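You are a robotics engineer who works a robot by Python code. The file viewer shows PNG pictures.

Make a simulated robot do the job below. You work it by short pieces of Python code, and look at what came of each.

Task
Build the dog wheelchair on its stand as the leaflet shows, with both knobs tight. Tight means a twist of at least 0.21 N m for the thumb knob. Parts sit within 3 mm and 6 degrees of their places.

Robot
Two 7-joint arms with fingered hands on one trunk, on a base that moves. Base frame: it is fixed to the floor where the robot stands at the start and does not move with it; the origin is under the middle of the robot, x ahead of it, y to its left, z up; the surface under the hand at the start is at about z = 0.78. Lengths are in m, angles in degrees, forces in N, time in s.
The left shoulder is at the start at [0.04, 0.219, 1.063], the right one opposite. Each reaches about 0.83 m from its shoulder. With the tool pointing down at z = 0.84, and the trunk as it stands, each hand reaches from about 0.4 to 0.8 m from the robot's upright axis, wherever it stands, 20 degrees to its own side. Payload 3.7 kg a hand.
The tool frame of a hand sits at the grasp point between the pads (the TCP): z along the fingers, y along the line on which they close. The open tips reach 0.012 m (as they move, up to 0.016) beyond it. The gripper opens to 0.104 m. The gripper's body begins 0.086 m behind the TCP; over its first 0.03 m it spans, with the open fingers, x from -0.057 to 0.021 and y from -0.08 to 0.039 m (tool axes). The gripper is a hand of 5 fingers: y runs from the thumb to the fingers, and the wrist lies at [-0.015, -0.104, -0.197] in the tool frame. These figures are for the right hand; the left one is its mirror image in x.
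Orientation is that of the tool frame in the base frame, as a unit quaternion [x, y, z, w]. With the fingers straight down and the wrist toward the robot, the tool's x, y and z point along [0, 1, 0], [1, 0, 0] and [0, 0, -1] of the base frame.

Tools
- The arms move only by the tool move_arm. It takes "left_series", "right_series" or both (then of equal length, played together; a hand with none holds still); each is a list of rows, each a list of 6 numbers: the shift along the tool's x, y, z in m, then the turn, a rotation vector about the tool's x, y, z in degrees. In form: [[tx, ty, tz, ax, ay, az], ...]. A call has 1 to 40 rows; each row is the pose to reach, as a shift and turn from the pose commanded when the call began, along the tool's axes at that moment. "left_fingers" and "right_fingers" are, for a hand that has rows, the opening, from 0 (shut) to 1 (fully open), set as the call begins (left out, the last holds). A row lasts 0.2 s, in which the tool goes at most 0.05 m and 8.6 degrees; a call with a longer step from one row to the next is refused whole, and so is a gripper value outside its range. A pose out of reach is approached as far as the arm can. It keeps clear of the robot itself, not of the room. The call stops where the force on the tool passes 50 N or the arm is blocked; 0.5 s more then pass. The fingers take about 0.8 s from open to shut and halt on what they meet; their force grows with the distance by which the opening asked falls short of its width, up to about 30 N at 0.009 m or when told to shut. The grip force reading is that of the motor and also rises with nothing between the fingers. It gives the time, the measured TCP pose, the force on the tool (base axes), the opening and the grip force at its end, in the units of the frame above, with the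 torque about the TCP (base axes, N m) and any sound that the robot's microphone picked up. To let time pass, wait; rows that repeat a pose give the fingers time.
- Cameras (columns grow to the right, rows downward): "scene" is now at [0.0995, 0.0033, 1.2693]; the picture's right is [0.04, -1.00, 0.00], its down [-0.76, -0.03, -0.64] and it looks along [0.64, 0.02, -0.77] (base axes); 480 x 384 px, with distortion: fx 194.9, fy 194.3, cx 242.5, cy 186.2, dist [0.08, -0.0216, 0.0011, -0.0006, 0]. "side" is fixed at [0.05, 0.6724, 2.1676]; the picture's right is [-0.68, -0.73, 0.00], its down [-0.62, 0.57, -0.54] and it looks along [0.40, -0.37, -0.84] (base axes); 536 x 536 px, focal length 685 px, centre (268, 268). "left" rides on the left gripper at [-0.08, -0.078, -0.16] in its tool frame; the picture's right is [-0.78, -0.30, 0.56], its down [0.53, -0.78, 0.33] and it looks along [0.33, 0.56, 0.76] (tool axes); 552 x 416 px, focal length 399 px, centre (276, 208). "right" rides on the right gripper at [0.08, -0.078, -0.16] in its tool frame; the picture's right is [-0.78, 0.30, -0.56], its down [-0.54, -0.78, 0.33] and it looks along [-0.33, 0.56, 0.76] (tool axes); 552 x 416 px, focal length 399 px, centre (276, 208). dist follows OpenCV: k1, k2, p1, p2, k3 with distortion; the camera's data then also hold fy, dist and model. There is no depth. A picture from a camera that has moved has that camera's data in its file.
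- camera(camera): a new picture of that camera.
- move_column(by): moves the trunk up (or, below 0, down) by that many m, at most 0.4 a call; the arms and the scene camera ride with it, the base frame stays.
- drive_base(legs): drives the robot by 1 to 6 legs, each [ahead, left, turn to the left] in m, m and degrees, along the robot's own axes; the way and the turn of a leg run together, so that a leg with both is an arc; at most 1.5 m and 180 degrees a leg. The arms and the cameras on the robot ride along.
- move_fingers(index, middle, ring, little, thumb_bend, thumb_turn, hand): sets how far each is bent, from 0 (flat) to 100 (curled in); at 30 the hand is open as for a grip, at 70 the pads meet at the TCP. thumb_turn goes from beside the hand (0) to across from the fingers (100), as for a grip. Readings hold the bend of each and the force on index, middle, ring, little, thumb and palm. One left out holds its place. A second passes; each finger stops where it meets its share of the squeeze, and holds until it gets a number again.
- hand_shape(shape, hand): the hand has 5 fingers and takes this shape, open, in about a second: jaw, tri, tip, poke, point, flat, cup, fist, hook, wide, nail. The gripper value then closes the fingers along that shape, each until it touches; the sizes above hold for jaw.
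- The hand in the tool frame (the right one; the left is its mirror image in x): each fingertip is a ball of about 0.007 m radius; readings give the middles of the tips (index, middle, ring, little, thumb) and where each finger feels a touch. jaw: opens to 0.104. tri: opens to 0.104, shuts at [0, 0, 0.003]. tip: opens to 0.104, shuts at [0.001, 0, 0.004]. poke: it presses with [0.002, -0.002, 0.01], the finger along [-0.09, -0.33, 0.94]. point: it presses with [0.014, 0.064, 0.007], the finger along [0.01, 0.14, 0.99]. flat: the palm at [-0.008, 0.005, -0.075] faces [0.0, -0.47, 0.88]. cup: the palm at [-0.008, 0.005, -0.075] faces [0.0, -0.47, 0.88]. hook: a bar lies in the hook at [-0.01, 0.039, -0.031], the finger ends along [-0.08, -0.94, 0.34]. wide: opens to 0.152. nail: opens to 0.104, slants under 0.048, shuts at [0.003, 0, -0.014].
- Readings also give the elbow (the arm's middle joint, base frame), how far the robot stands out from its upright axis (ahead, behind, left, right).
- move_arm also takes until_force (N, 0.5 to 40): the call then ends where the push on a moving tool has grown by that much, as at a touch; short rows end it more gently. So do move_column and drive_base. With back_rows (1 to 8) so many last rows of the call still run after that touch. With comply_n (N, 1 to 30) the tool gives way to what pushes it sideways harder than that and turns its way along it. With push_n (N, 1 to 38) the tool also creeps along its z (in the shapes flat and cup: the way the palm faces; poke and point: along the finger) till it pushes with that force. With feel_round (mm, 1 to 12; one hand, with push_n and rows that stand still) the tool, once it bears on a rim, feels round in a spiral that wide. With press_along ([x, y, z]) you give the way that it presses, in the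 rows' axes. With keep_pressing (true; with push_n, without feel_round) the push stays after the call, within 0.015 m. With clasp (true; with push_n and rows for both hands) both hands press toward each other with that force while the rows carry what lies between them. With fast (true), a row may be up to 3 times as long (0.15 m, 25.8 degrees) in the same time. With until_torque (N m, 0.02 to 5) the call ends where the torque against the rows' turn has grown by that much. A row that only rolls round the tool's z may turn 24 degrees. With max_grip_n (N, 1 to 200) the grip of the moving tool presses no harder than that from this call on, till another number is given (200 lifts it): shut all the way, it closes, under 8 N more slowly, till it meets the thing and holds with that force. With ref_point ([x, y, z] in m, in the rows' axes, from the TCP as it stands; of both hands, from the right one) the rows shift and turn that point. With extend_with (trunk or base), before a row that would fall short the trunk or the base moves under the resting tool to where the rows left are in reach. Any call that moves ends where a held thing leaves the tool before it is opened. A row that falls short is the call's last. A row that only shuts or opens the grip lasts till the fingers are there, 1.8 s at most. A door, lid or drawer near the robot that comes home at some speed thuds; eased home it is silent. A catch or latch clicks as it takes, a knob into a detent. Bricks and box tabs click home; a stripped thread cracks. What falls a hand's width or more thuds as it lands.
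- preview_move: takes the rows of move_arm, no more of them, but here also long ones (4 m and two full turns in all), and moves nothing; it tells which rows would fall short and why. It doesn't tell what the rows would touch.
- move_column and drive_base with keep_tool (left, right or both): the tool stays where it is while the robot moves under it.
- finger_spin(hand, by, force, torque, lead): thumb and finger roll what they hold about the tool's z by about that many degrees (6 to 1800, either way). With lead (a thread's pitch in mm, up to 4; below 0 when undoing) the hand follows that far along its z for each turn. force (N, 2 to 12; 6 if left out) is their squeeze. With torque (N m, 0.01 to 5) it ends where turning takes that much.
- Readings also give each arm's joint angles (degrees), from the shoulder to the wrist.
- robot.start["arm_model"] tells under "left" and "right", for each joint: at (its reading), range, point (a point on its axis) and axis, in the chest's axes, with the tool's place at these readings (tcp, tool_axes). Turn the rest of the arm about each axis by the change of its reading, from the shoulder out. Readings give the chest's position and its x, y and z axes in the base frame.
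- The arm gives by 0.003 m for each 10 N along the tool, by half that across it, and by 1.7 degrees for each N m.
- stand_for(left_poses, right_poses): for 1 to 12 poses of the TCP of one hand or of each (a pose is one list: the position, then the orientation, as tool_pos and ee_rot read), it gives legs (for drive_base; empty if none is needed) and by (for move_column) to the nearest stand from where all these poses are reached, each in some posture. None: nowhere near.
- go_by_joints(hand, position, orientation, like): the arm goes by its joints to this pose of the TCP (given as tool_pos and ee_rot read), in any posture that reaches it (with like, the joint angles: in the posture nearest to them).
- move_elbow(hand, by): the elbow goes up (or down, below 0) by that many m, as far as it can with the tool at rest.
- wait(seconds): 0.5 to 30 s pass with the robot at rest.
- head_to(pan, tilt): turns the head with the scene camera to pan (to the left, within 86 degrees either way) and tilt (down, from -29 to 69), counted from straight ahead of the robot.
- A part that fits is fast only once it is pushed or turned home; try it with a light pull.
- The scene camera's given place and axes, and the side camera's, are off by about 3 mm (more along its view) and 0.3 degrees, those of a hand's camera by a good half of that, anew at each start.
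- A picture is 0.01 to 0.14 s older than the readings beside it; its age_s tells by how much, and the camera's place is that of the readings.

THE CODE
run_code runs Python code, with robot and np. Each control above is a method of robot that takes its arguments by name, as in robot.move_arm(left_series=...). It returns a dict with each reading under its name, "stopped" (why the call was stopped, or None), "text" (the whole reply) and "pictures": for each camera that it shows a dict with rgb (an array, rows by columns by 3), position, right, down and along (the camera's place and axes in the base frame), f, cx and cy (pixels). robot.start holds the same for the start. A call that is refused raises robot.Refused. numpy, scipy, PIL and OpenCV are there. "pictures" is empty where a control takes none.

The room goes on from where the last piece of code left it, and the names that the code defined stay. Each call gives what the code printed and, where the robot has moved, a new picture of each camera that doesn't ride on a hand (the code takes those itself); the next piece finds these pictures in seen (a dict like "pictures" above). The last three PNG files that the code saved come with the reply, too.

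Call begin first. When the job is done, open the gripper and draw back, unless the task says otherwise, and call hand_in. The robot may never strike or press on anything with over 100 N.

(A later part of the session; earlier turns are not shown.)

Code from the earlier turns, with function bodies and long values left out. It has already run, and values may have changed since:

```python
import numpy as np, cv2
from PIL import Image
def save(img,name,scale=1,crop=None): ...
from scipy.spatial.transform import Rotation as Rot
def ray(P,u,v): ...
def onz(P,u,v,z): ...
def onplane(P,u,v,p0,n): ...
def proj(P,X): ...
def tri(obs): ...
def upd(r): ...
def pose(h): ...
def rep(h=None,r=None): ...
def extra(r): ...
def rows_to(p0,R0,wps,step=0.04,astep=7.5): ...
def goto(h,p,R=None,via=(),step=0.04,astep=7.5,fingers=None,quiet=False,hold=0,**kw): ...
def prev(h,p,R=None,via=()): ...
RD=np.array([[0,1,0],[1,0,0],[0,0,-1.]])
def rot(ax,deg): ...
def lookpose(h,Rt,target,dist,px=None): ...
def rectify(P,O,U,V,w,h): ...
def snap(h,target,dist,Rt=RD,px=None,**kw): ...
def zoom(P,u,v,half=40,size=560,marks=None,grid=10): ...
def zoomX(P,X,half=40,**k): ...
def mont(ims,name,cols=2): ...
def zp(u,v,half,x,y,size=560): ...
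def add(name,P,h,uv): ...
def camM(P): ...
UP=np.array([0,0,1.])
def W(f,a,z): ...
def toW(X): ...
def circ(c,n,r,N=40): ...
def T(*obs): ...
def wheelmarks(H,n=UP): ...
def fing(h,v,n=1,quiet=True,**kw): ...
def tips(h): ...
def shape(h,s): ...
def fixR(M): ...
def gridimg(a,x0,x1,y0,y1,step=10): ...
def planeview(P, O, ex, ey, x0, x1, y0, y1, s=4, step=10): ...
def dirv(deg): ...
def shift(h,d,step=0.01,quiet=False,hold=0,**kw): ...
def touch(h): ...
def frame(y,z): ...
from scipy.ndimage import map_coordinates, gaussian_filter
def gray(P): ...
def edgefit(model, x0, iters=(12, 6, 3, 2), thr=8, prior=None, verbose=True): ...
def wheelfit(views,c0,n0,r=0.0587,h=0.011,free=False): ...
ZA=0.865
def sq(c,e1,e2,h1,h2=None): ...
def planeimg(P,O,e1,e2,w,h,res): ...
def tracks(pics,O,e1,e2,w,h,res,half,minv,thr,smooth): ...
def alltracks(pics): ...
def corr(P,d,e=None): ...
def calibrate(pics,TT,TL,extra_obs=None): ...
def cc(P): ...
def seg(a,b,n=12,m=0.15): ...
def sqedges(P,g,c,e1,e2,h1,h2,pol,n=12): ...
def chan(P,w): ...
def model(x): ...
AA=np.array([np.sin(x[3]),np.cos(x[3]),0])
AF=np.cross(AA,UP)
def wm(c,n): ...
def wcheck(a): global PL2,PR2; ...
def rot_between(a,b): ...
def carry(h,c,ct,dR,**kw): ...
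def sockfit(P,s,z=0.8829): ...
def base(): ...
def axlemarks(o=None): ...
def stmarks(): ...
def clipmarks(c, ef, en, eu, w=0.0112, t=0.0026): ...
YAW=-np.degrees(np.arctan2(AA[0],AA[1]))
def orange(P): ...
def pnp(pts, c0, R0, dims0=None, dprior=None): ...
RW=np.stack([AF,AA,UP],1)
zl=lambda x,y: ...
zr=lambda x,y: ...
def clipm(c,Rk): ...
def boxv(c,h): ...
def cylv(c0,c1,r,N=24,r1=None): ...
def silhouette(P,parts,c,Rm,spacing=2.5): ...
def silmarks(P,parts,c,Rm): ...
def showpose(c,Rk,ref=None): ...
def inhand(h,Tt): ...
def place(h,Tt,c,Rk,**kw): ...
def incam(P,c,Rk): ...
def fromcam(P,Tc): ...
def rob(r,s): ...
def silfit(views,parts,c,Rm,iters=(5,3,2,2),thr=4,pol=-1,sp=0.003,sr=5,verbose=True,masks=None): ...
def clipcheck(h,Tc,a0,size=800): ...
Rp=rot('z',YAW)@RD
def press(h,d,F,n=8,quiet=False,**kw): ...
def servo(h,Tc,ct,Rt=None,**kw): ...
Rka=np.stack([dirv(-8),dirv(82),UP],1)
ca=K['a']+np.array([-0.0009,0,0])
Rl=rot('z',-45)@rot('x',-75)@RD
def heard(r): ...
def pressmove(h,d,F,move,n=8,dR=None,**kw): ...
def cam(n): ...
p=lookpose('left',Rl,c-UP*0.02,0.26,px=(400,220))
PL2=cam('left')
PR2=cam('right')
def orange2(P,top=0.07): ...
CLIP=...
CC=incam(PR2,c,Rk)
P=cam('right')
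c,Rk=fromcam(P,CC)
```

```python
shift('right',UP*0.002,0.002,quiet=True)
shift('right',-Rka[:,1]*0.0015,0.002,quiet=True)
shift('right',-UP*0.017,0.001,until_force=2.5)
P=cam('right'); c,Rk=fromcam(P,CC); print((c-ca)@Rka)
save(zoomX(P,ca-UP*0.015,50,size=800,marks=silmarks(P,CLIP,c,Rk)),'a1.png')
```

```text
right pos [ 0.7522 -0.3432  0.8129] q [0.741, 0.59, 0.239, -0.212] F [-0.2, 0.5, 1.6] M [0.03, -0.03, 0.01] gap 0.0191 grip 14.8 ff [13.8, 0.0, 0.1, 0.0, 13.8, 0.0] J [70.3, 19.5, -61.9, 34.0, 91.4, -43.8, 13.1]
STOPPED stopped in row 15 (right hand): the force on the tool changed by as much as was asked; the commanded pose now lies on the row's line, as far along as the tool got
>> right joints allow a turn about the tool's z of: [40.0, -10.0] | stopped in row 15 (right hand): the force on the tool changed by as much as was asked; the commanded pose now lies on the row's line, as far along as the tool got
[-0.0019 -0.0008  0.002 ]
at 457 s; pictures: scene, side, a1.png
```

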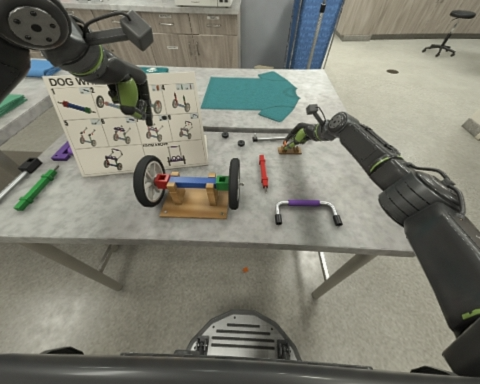

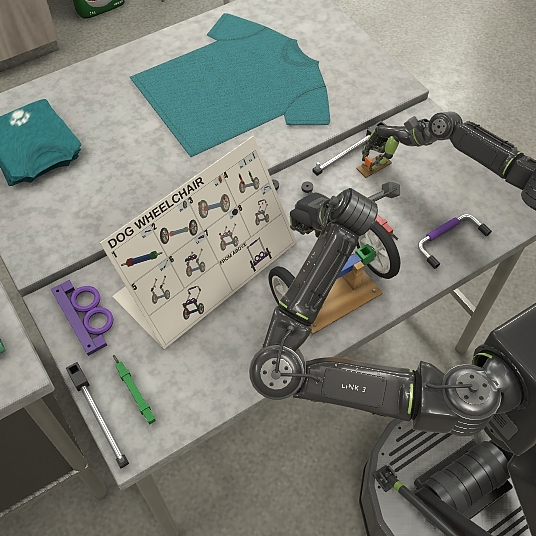

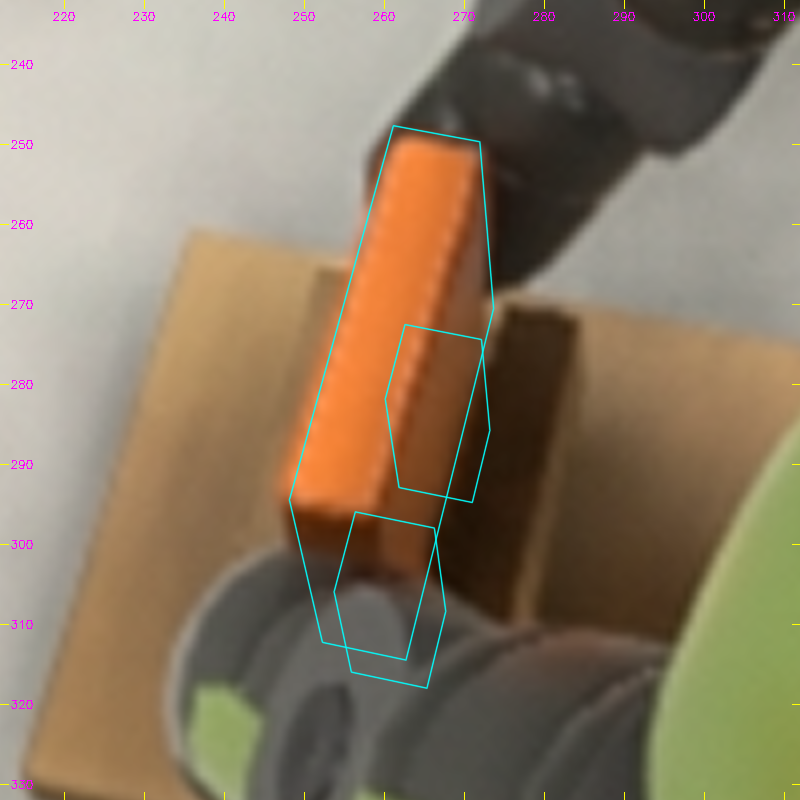

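```python
fing('right',0.33,n=2,quiet=False)
P=cam('right'); c,Rk=fromcam(P,CC)
c,Rk=silfit([(P,orange(P))],CLIP[:1],np.array([c[0],c[1],0.821]),Rka,sp=np.array([0.002,0.002,0.0003]),sr=np.array([1,0.3,2]),iters=(4,3,2)); print((c-ca)@Rka,np.degrees(Rot.from_matrix(Rka.T@Rk).as_rotvec()))
cb=c.copy()
Rc=rot('z',-9.5)@rot('x',35)@RD
goto('right',cb-UP*0.0065+Rka[:,0]*0.0008-Rc@np.array([0,0,0.0033]),Rc,step=0.003,astep=2,until_force=3)
P=cam('right'); p0,R0=pose('right'); tp=p0+tips('right')@R0.T
print([(tp[i]-cb)@Rka for i in (0,4)])
save(zoomX(P,cb-UP*0.005,60,size=800,marks=silmarks(P,CLIP[:1],cb,Rka)+[tp[0],tp[4]]),'a1.png')
```

```text
right pos [ 0.7522 -0.3431  0.8124] q [0.742, 0.589, 0.238, -0.213] F [-0.2, 0.1, -0.2] M [-0.02, -0.02, 0.02] gap 0.0342 grip 0.1 ff [0.0, 0.0, 0.0, 0.0, 0.0, 0.0] J [70.2, 19.5, -61.9, 34.1, 91.4, -43.8, 13.1]
>> right joints allow a turn about the tool's z of: [40.0, -10.0]
sil n [39] med 0.43
[-0.0023  0.001   0.0001] [-1.2363 -0.1475 -0.8537]
right pos [ 0.7513 -0.342   0.8167] q [0.728, 0.616, 0.231, -0.193] F [-0.3, 0.6, 1.1] M [0.03, -0.01, -0.02] gap 0.0342 grip 0.0 ff [0.1, 0.1, 0.0, 0.0, 0.0, 0.0] J [70.6, 19.8, -61.8, 35.2, 91.1, -44.2, 10.0]
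>> right joints allow a turn about the tool's z of: [50.0, -10.0]
[array([ 0.0246, -0.0012, -0.0071]), array([-0.0241,  0.0009, -0.0057])]
at 460 s; pictures: scene, side, a1.png
```

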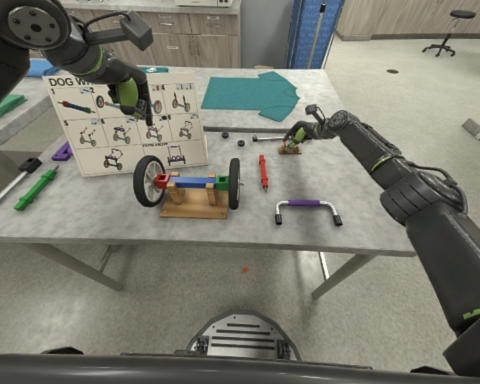

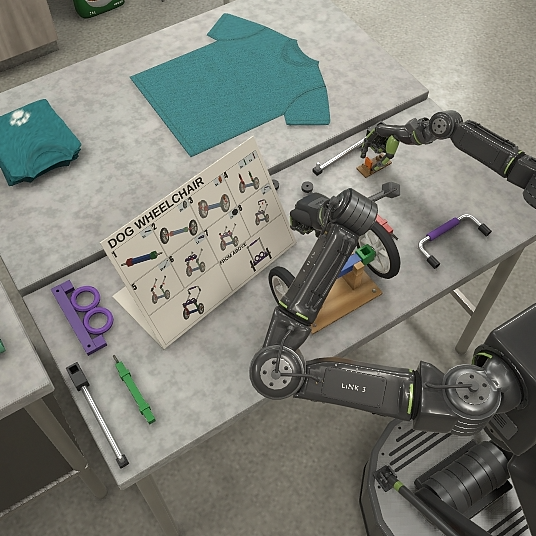

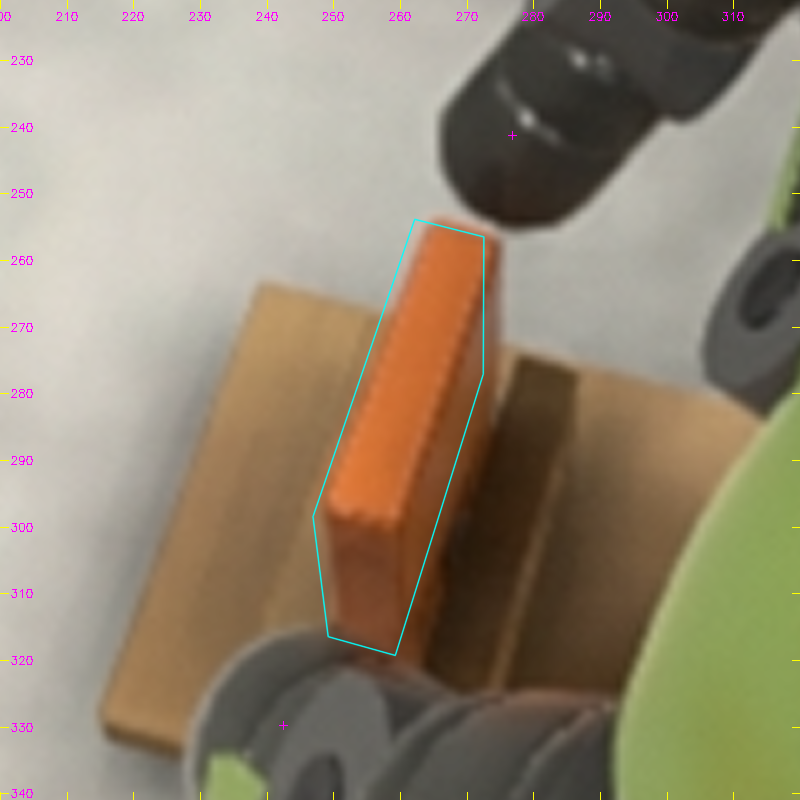

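```python
fing('right',0,quiet=False,max_grip_n=22); touch('right')
P=cam('right'); CC=incam(P,cb,Rka)
shift('right',UP*0.016,0.002,until_force=4,quiet=True)
shift('right',UP*0.05,0.012,quiet=True); touch('right')
goto('right',W(0,-0.22,1.08),rot('z',YAW-1)@rot('x',35)@RD,via=[([0.70,-0.33,0.97],None)],step=0.03,quiet=True)
c,Rk=fromcam(cam('right'),CC)
p=lookpose('left',Rl,c-UP*0.02,0.26,px=(400,220))
goto('left',p,Rl,via=[(W(0,-0.02,1.08),Rl)],step=0.025,quiet=True)
PL2=cam('left'); PR2=cam('right')
c,Rk=fromcam(PR2,CC); showpose(c,Rk)
c,Rk=silfit([(PL2,orange(PL2)),(PR2,orange2(PR2,0.1))],CLIP,c,Rk,sp=0.002,sr=2.0,iters=(4,3,2,2)); showpose(c,Rk)
mont([zoomX(PL2,c-UP*0.018,45,marks=silmarks(PL2,CLIP,c,Rk)),zoom(PR2,268,280,45,marks=silmarks(PR2,CLIP,c,Rk))],'a1.png')
```

```text
right pos [ 0.751  -0.342   0.8165] q [0.728, 0.616, 0.23, -0.194] F [-0.3, -0.4, 0.5] M [-0.04, 0.0, 0.0] gap 0.0176 grip 21.7 ff [19.6, 0.0, 0.1, 0.0, 19.6, 0.0] J [70.6, 19.8, -61.8, 35.1, 91.1, -44.3, 10.0]
>> right joints allow a turn about the tool's z of: [50.0, -10.0]
['right_touch: [[0.0, 0.011, 0.0033], -, -, -, [0.002, -0.0121, 0.0026]]'] [[0.0, 15.6, 3.9], [-9.5, -3.8, -53.3], [-25.0, -7.4, -61.4], [-36.0, -7.5, -67.2], [1.7, -16.5, 3.1]]
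['right_touch: [[0.0012, 0.0113, 0.0038], -, -, -, [0.0017, -0.0118, 0.0037]]'] [[0.8, 16.6, 4.6], [-8.6, -2.5, -59.1], [-25.4, -4.8, -65.0], [-37.1, -6.4, -70.3], [0.3, -15.7, 1.7]]
pos [ 0.0005 -0.2174  1.0844] rot [-0.17 -0.09  0.59]
sil n [71, 25] med 0.23
pos [-0.0006 -0.2178  1.0857] rot [-1.31  1.65 -0.75]
at 473 s; pictures: scene, side, a1.png
```

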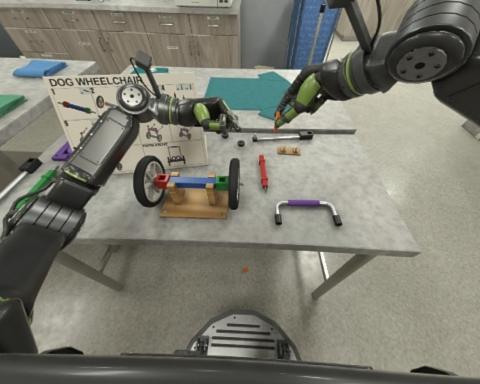

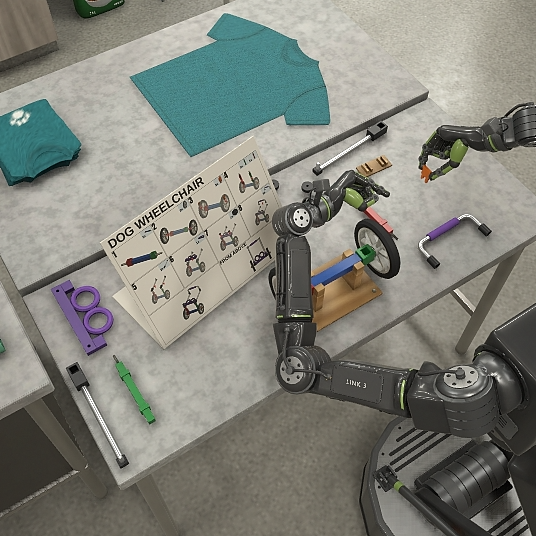

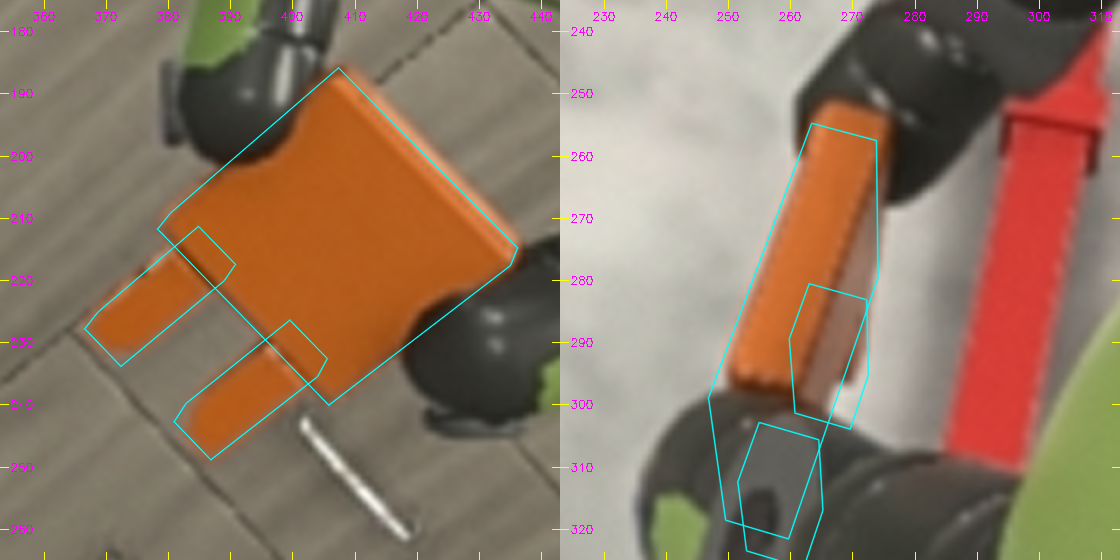

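```python
u,v=np.round(proj(PL2,c-UP*0.018)[0]).astype(int)
zl=lambda x,y: zp(u,v,45,x,y); zr=lambda x,y: zp(268,280,45,x,y)
w_,t_=0.0118,0.0026
pts=[(PL2,zl(347,66),(w_,-t_,0)),(PL2,zl(524,247),(-w_,-t_,0)),(PL2,zl(158,227),(w_,t_,-0.0225)),(PL2,zl(326,401),(-w_,t_,-0.0225)),(PL2,zl(85,329),(0.009,t_,-0.0357)),(PL2,zl(210,459),(-0.009,t_,-0.0357)),
(PR2,zr(826,96),(w_,t_,0)),(PR2,zr(893,113),(w_,-t_,0)),(PR2,zr(725,378),(-w_,t_,0)),(PR2,zr(789,393),(-w_,-t_,0)),(PR2,zr(856,381),(0.0053,-t_,-0.0357))]
c,Rk,_=pnp(pts,c,Rk); showpose(c,Rk)
CC=incam(PR2,c,Rk)
mont([zoom(PL2,u,v,45,marks=silmarks(PL2,CLIP,c,Rk)),zoom(PR2,268,280,45,marks=silmarks(PR2,CLIP,c,Rk))],'a2.png')
goto('left',W(0,0.02,1.0),Rp,via=[(W(0,-0.02,1.08),Rl)],step=0.03,quiet=True)
goto('left',W(0.0,0.02,0.90),Rp,step=0.02,quiet=True)
shift('left',-UP*0.022,0.002,until_force=5,quiet=True)
press('left',-UP,11,n=4,keep_pressing=True)
servo('right',CC,W(0,-0.175,0.93),RW,step=0.025,quiet=True)
servo('right',CC,W(0,-0.155,0.909),RW,step=0.008,quiet=True)
servo('right',CC,W(0,-0.141,0.907),None,step=0.003,quiet=True,until_force=3)
P=clipcheck('right',CC,-0.123)
```

```text
pnp res 2.4 1.38
pos [ 0.0004 -0.2183  1.0866] rot [ 1.57  1.77 -0.93]
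left pos [0.5576 0.02   0.8863] q [0.766, 0.643, 0.005, 0.004] F [0.1, 2.1, 10.0] M [-0.06, -0.02, -0.02] gap 0.0002 grip 0.1 ff [10.0, 0.1, 0.0, 0.0, 0.0, 0.0] J [68.9, 51.4, -66.1, 123.4, 48.1, -87.7, 65.2]
>> left joints allow a turn about the tool's z of: [220.0, -110.0]
moved [-0.0001 -0.0005 -0.0007]
fit n [74] med res 0.25
pos [-0.0006 -0.1409  0.9059] rot [0.07 0.45 0.21]
wheel [-0.0003 -0.1231  0.865 ] [-0.8  1.2] clip-wheel [-0.0003 -0.0178  0.0409]
at 488 s; pictures: scene, side, a2.png, a1.png
```

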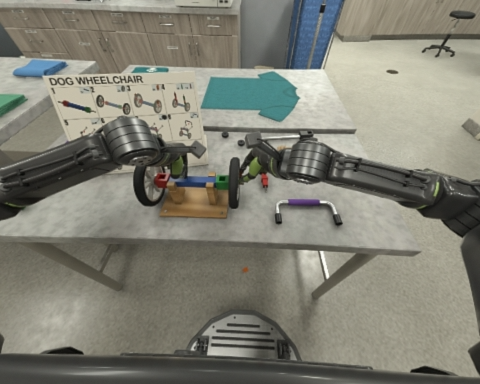

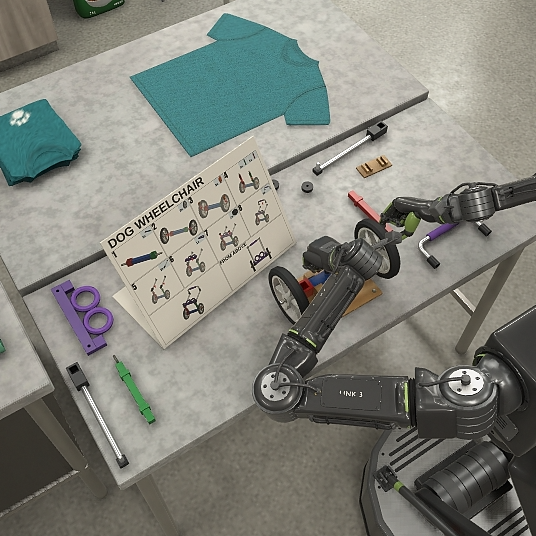

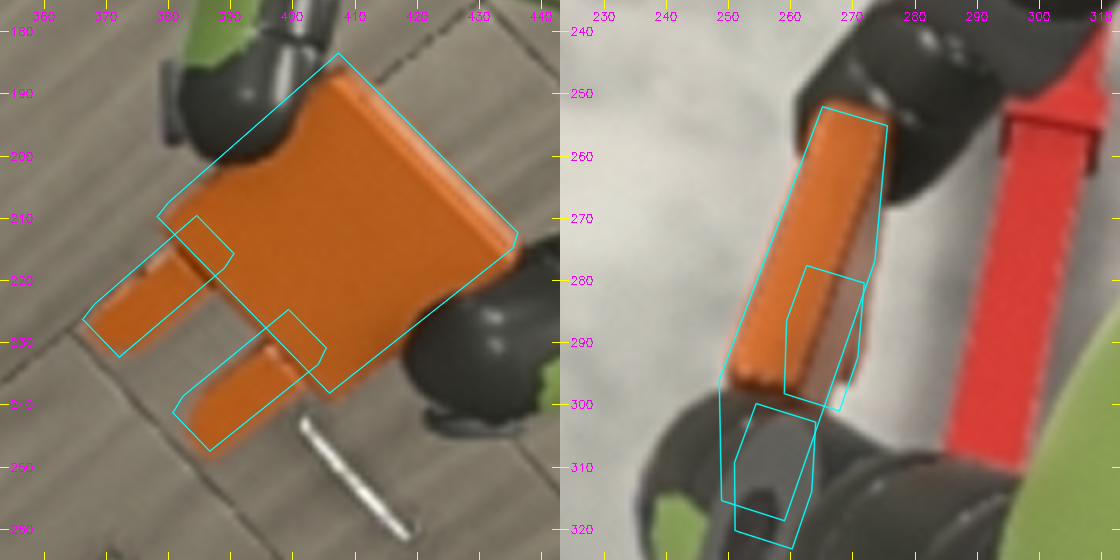

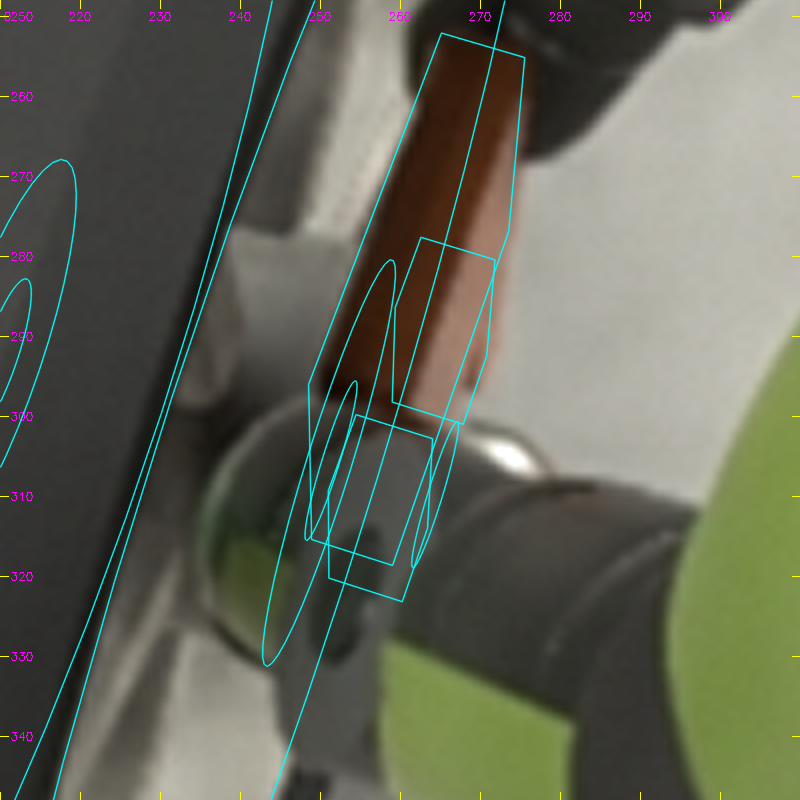

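```python
shift('right',AA*0.0013-AF*0.0005,0.002,quiet=True)
shift('right',-UP*0.016,0.001,until_force=3)
P=clipcheck('right',CC,-0.123)
```

```text
right pos [ 0.5284 -0.1399  0.8937] q [0.731, 0.619, 0.229, -0.174] F [0.2, 0.0, 1.2] M [-0.03, 0.01, -0.01] gap 0.0184 grip 21.8 ff [19.8, 0.0, 0.0, 0.1, 19.5, 0.0] J [72.1, 35.4, -77.2, 119.3, 41.3, -64.9, 97.8]
STOPPED stopped in row 7 (right hand): the force on the tool changed by as much as was asked; the commanded pose now lies on the row's line, as far along as the tool got
>> right joints allow a turn about the tool's z of: [100.0, -50.0] | stopped in row 7 (right hand): the force on the tool changed by as much as was asked; the commanded pose now lies on the row's line, as far along as the tool got
fit n [69] med res 0.24
pos [-0.0007 -0.1406  0.902 ] rot [-0.    0.47  0.29]
wheel [ 0.0003 -0.1232  0.8641] [-0.9  1.1] clip-wheel [-0.0011 -0.0174  0.038 ]
at 491 s; pictures: scene, side, a1.png
```

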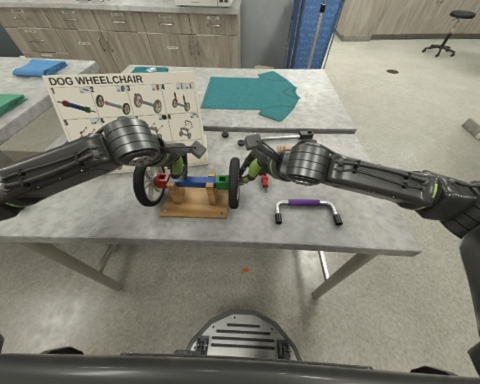

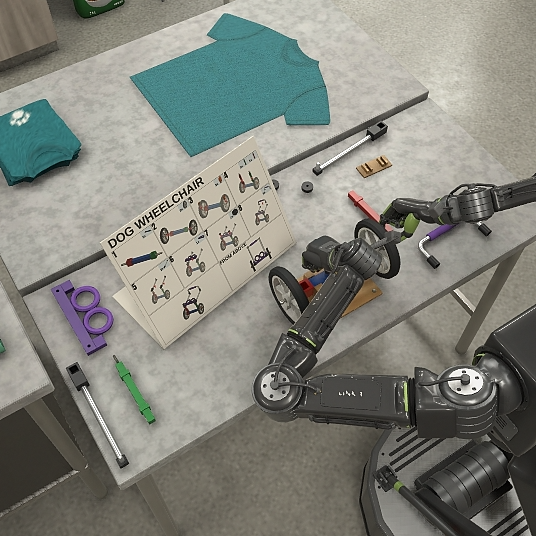

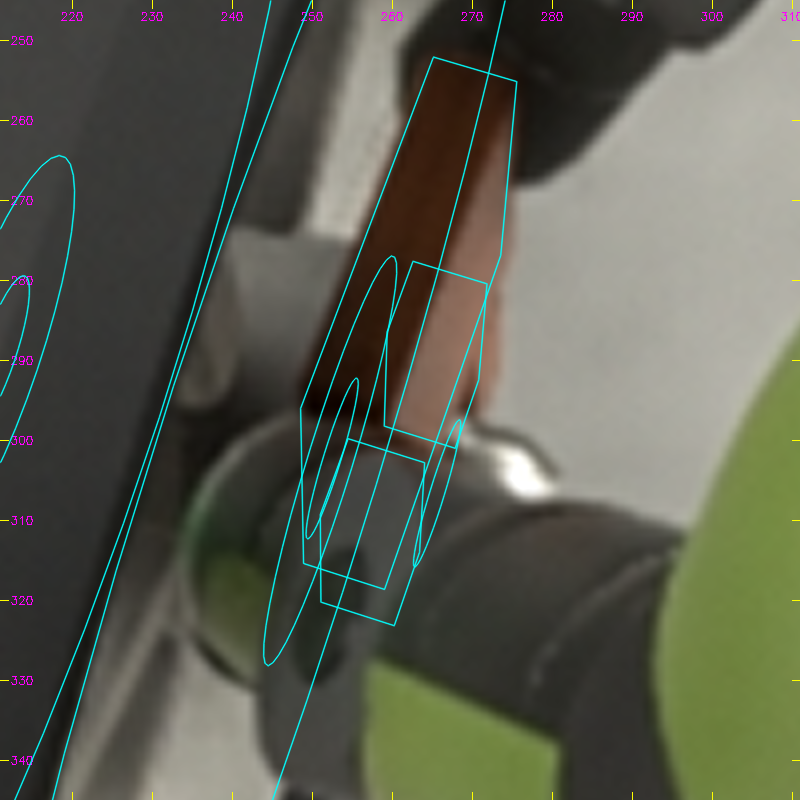

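```python
shift('right',UP*0.003,0.002,quiet=True)
c,Rk=fromcam(cam('right'),CC)
carry('right',c-UP*0.007,c-UP*0.007+AA*0.0004+AF*0.0003,rot(AF,2.0),step=0.002,quiet=True)
P=clipcheck('right',CC,-0.123); Image.open('a1.png').save('a2.png')
shift('right',-UP*0.016,0.001,until_force=3)
P=clipcheck('right',CC,-0.123)
```

```text
fit n [73] med res 0.25
pos [-0.001  -0.1409  0.9046] rot [1.51 0.19 0.32]
wheel [ 0.0001 -0.1236  0.8653] [-1.   1.1] clip-wheel [-0.0011 -0.0174  0.0393]
right pos [ 0.5279 -0.1396  0.8843] q [0.727, 0.617, 0.239, -0.183] F [1.5, -1.3, 2.4] M [0.0, 0.03, -0.03] gap 0.0189 grip 21.8 ff [21.3, 0.0, 0.1, 0.0, 19.6, 0.0] J [69.6, 36.2, -77.1, 119.3, 38.9, -62.6, 98.4]
STOPPED stopped in row 16 (right hand): the force on the tool changed by as much as was asked; the commanded pose now lies on the row's line, as far along as the tool got
>> right joints allow a turn about the tool's z of: [100.0, -50.0] | heard: snap | stopped in row 16 (right hand): the force on the tool changed by as much as was asked; the commanded pose now lies on the row's line, as far along as the tool got
fit n [81] med res 0.25
pos [-0.0022 -0.1414  0.893 ] rot [1.73 0.24 0.19]
wheel [-0.0017 -0.124   0.8662] [-0.6  1.3] clip-wheel [-0.0006 -0.0174  0.0269]
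at 496 s; pictures: scene, side, a2.png, a1.png
```

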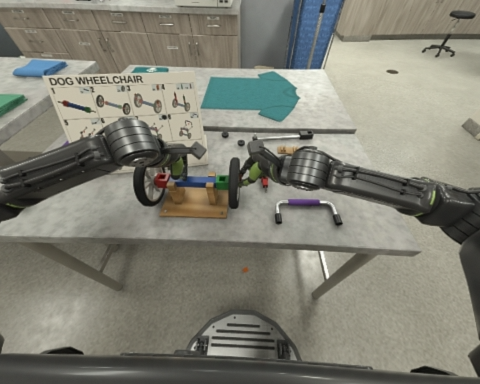

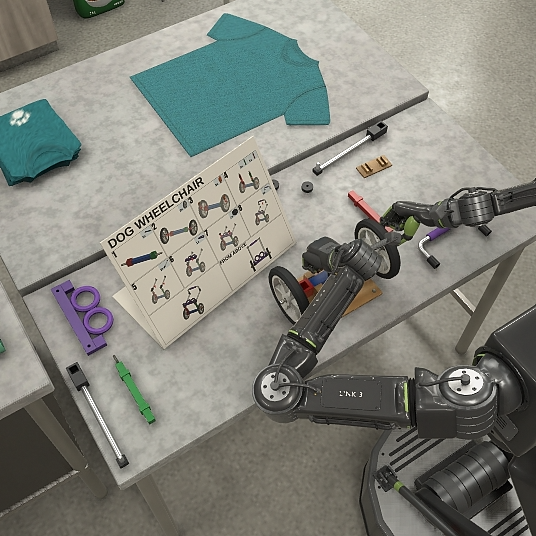

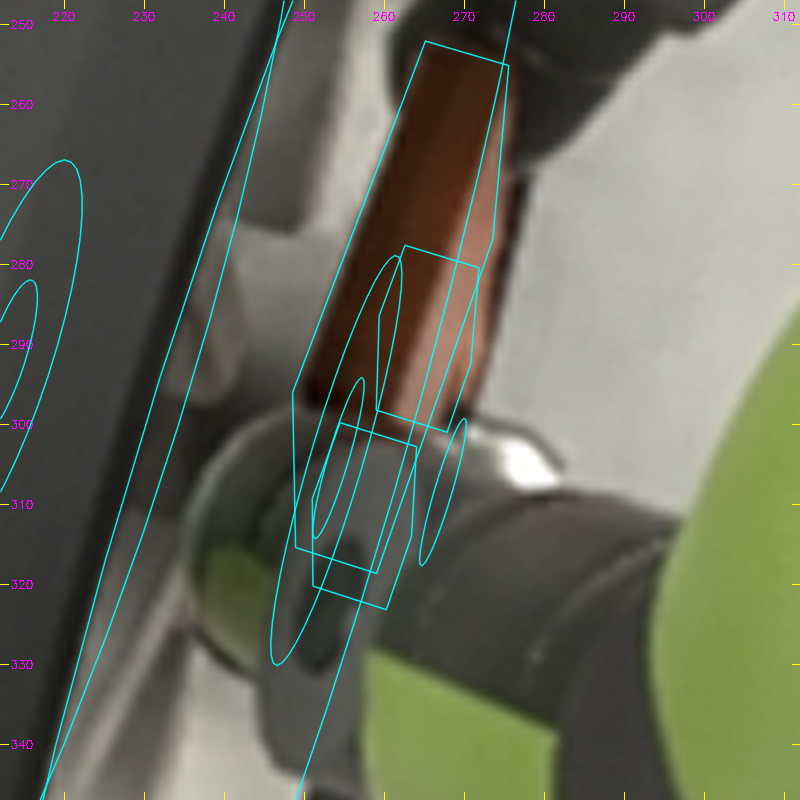

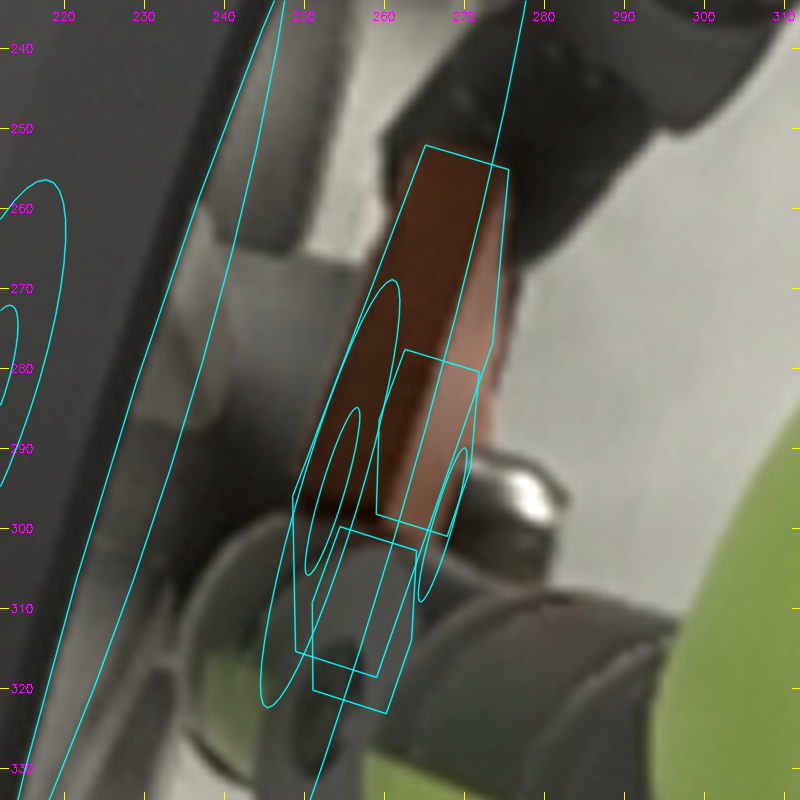

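```python
r=fing('right',0.30,n=2,quiet=False)
P=cam('right'); save(zoomX(P,W(0,-0.14,0.878),50,size=700),'a2.png')
if not heard(r):
    fing('right',0.38,n=1)
    shift('right',-AA*0.035+UP*0.012,0.005,until_force=3)
    shift('left',UP*0.12,0.015)
    P=cam('right'); save(zoomX(P,W(0,-0.14,0.878),50,size=800),'a1.png')
    cw,n=wheelfit([P],W(0,-0.123,ZA),AA,r=0.0591,h=0.0098); print(toW(cw))
    c,Rk=silfit([(P,orange2(P))],CLIP,cw-AA*0.017+UP*0.027,RW,sp=0.0015,sr=3); showpose(c,Rk)
```

```text
right pos [ 0.5274 -0.1396  0.8838] q [0.727, 0.617, 0.24, -0.183] F [0.4, 0.3, 0.6] M [-0.01, 0.0, 0.01] gap 0.0324 grip 0.0 ff [0.1, 0.1, 0.0, 0.1, 0.0, 0.0] J [69.5, 36.3, -77.1, 119.4, 38.8, -62.5, 98.3]
>> right joints allow a turn about the tool's z of: [100.0, -50.0] | heard: pop
at 498 s; pictures: scene, side, a2.png
```

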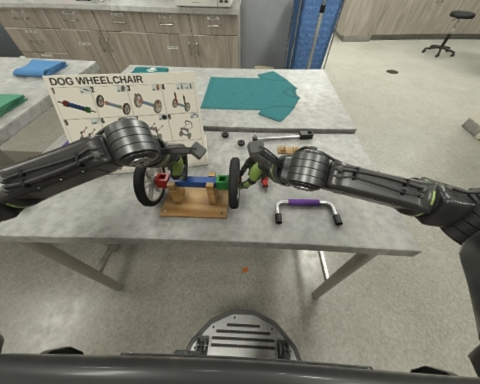

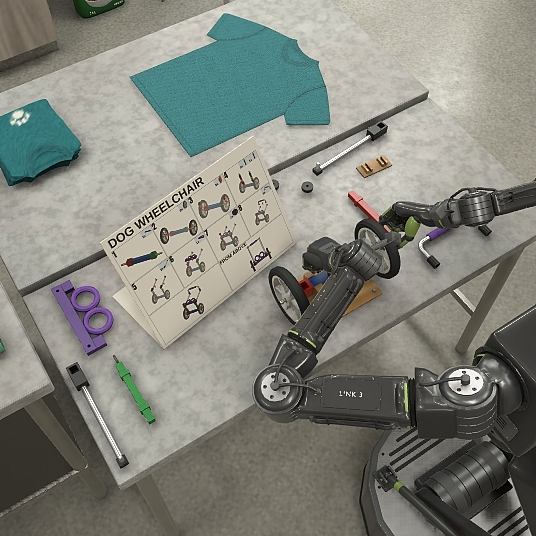

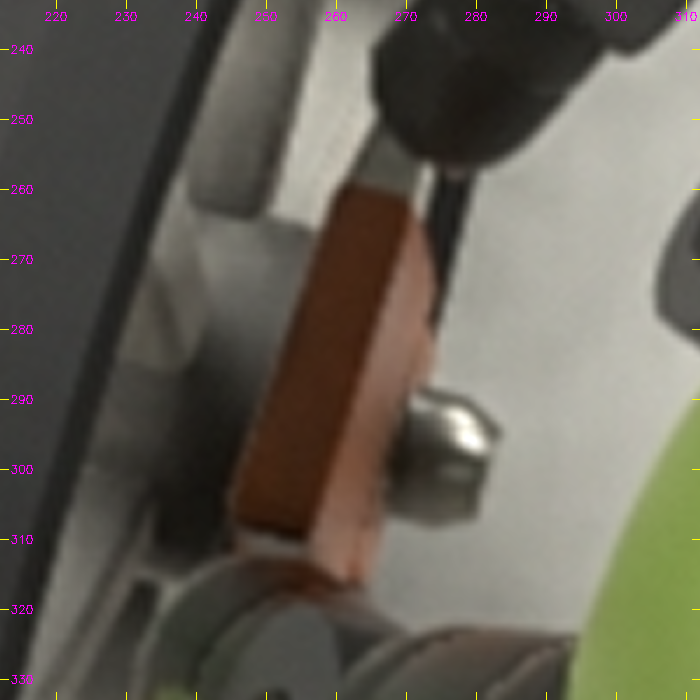

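```python
r=fing('right',0,quiet=False,max_grip_n=5); touch('right')
P=clipcheck('right',CC,-0.123)
```

```text
right pos [ 0.5276 -0.1398  0.8838] q [0.727, 0.617, 0.24, -0.182] F [0.1, 0.0, 0.2] M [-0.02, -0.02, -0.02] gap 0.0212 grip 5.3 ff [3.9, 0.0, 0.0, 0.1, 3.8, 0.1] J [69.5, 36.3, -77.1, 119.4, 38.8, -62.5, 98.3]
>> right joints allow a turn about the tool's z of: [100.0, -50.0]
['right_touch: [[0.0005, 0.0133, 0.0037], -, -, -, [-0.0004, -0.0111, 0.0027]]'] [[-0.2, 18.3, 4.3], [-7.9, -4.1, -52.1], [-25.0, -7.1, -59.9], [-36.0, -8.0, -65.7], [0.0, -17.9, 2.1]]
fit n [87] med res 0.3
pos [-0.0026 -0.1417  0.8925] rot [1.74 0.23 0.23]
wheel [-0.0012 -0.124   0.8662] [-0.6  1.3] clip-wheel [-0.0013 -0.0176  0.0264]
at 499 s; pictures: scene, side, a1.png
```

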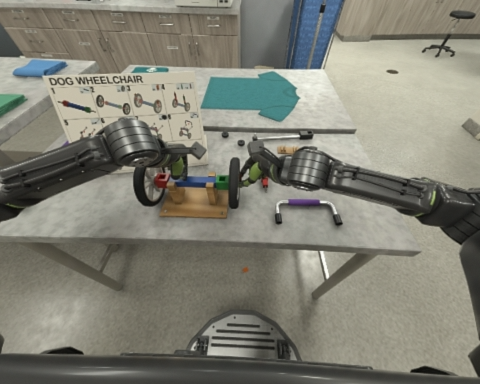

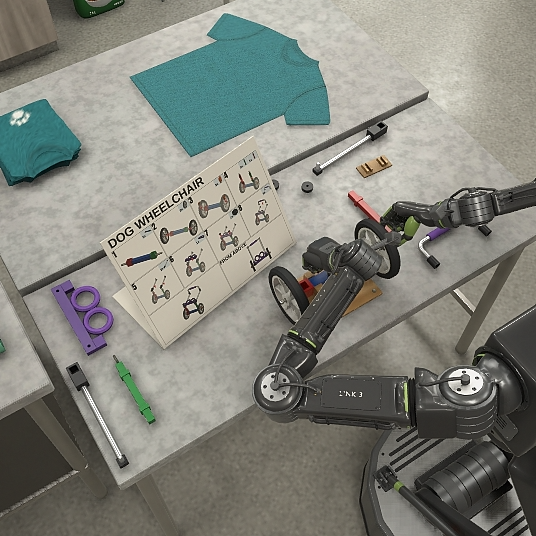

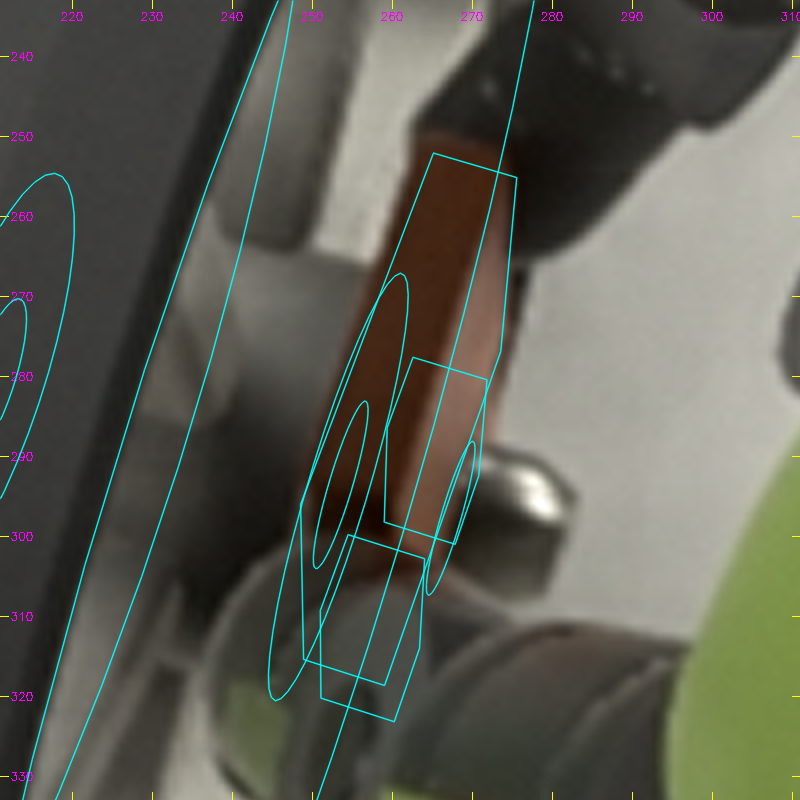

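```python
fing('right',0,quiet=False,max_grip_n=8)
shift('right',AF*0.0005,0.001)
shift('right',-UP*0.006,0.0005,until_force=4.5)
P=clipcheck('right',CC,-0.123)
```

```text
right pos [ 0.5276 -0.1396  0.8838] q [0.727, 0.617, 0.24, -0.182] F [-0.7, -0.8, 0.1] M [0.0, -0.02, -0.03] gap 0.0203 grip 7.5 ff [6.6, 0.1, 0.0, 0.1, 6.8, 0.1] J [69.5, 36.3, -77.1, 119.4, 38.8, -62.5, 98.3]
>> right joints allow a turn about the tool's z of: [100.0, -50.0]
right pos [ 0.5277 -0.1403  0.8836] q [0.727, 0.617, 0.24, -0.182] F [-1.0, -0.3, 0.2] M [-0.03, 0.01, 0.01] gap 0.0209 grip 8.0 ff [6.9, 0.0, 0.0, 0.0, 7.5, 0.0] J [69.5, 36.2, -77.1, 119.3, 38.9, -62.5, 98.3]
>> right joints allow a turn about the tool's z of: [100.0, -50.0]
right pos [ 0.5286 -0.1395  0.883 ] q [0.726, 0.617, 0.242, -0.182] F [0.7, -0.6, 2.1] M [0.02, 0.0, 0.02] gap 0.0213 grip 7.8 ff [7.6, 0.0, 0.1, 0.1, 7.8, 0.0] J [69.1, 36.3, -77.0, 119.5, 38.2, -62.3, 98.4]
STOPPED stopped in row 12 (right hand): the force on the tool changed by as much as was asked; the commanded pose now lies on the row's line, as far along as the tool got
>> right joints allow a turn about the tool's z of: [100.0, -50.0] | stopped in row 12 (right hand): the force on the tool changed by as much as was asked; the commanded pose now lies on the row's line, as far along as the tool got
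fit n [84] med res 0.3
pos [-0.0004 -0.1397  0.8916] rot [ 1.79 -0.09  0.29]
wheel [ 0.0004 -0.1221  0.8661] [-0.8  1.2] clip-wheel [-0.0009 -0.0176  0.0255]
at 503 s; pictures: scene, side, a1.png
```

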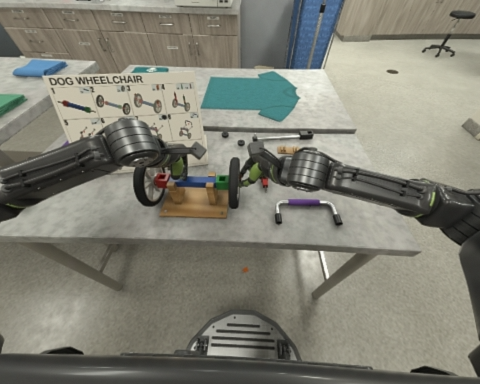

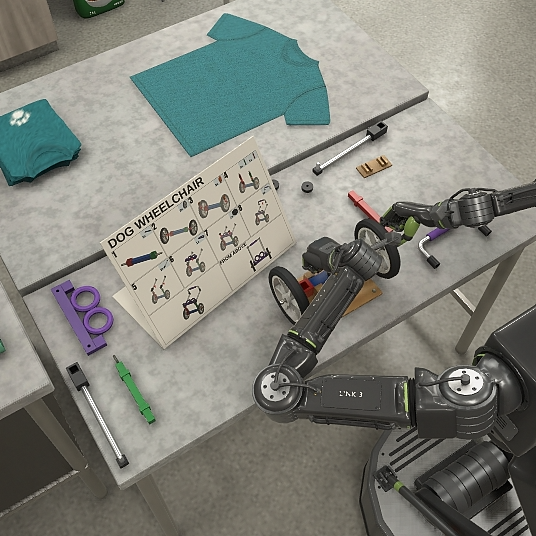

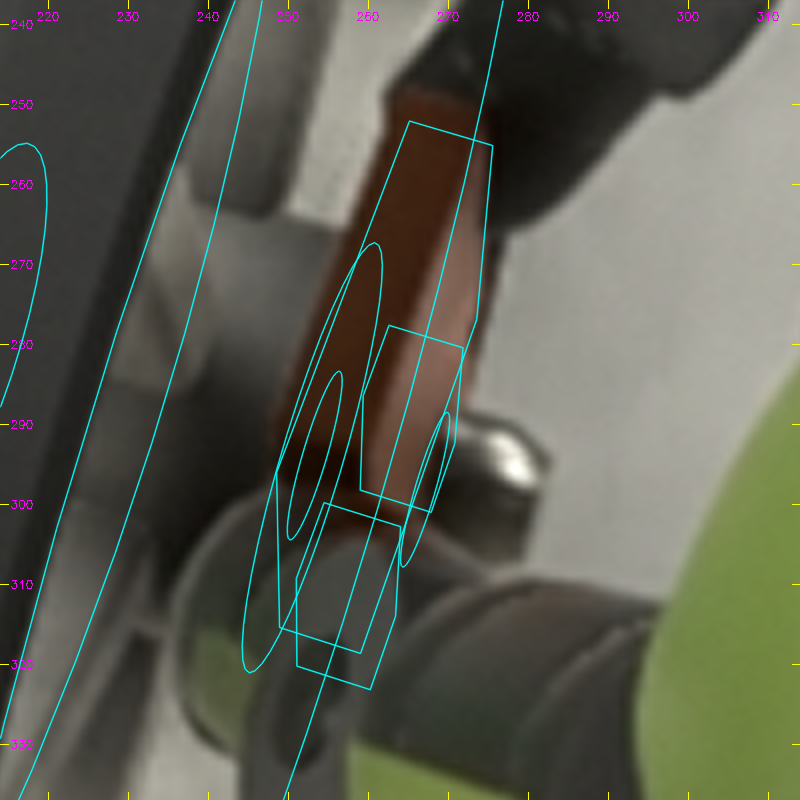

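```python
shift('right',UP*0.008,0.001)
P=clipcheck('right',CC,-0.123); Image.open('a1.png').save('a2.png')
shift('right',-UP*0.012,0.001,until_force=4)
P=clipcheck('right',CC,-0.123)
```

```text
right pos [ 0.5282 -0.1402  0.8906] q [0.726, 0.618, 0.242, -0.18] F [-0.2, 0.3, -0.1] M [-0.01, 0.02, -0.01] gap 0.0213 grip 7.9 ff [7.4, 0.0, 0.1, 0.1, 7.7, 0.0] J [69.9, 36.3, -76.4, 119.7, 39.4, -63.0, 98.1]
>> right joints allow a turn about the tool's z of: [100.0, -50.0]
fit n [75] med res 0.27
pos [-0.0008 -0.141   0.8971] rot [ 1.77 -0.03  0.28]
wheel [-0.0005 -0.1231  0.8651] [-1.   1.2] clip-wheel [-0.0004 -0.0179  0.032 ]
right pos [ 0.529  -0.1405  0.8826] q [0.726, 0.617, 0.243, -0.182] F [-1.5, -0.2, 0.8] M [-0.01, 0.01, 0.01] gap 0.0216 grip 7.6 ff [6.7, 0.1, 0.0, 0.1, 8.2, 0.0] J [68.9, 36.3, -76.7, 119.3, 38.4, -62.3, 98.0]
STOPPED stopped in row 11 (right hand): the force on the tool changed by as much as was asked; the commanded pose now lies on the row's line, as far along as the tool got
>> right joints allow a turn about the tool's z of: [100.0, -50.0] | heard: snap | stopped in row 11 (right hand): the force on the tool changed by as much as was asked; the commanded pose now lies on the row's line, as far along as the tool got
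fit n [85] med res 0.3
pos [-0.0015 -0.1416  0.8913] rot [ 1.76 -0.06  0.21]
wheel [ 0.0003 -0.1234  0.8642] [-0.7  1. ] clip-wheel [-0.0019 -0.0183  0.0271]
at 508 s; pictures: scene, side, a2.png, a1.png
```

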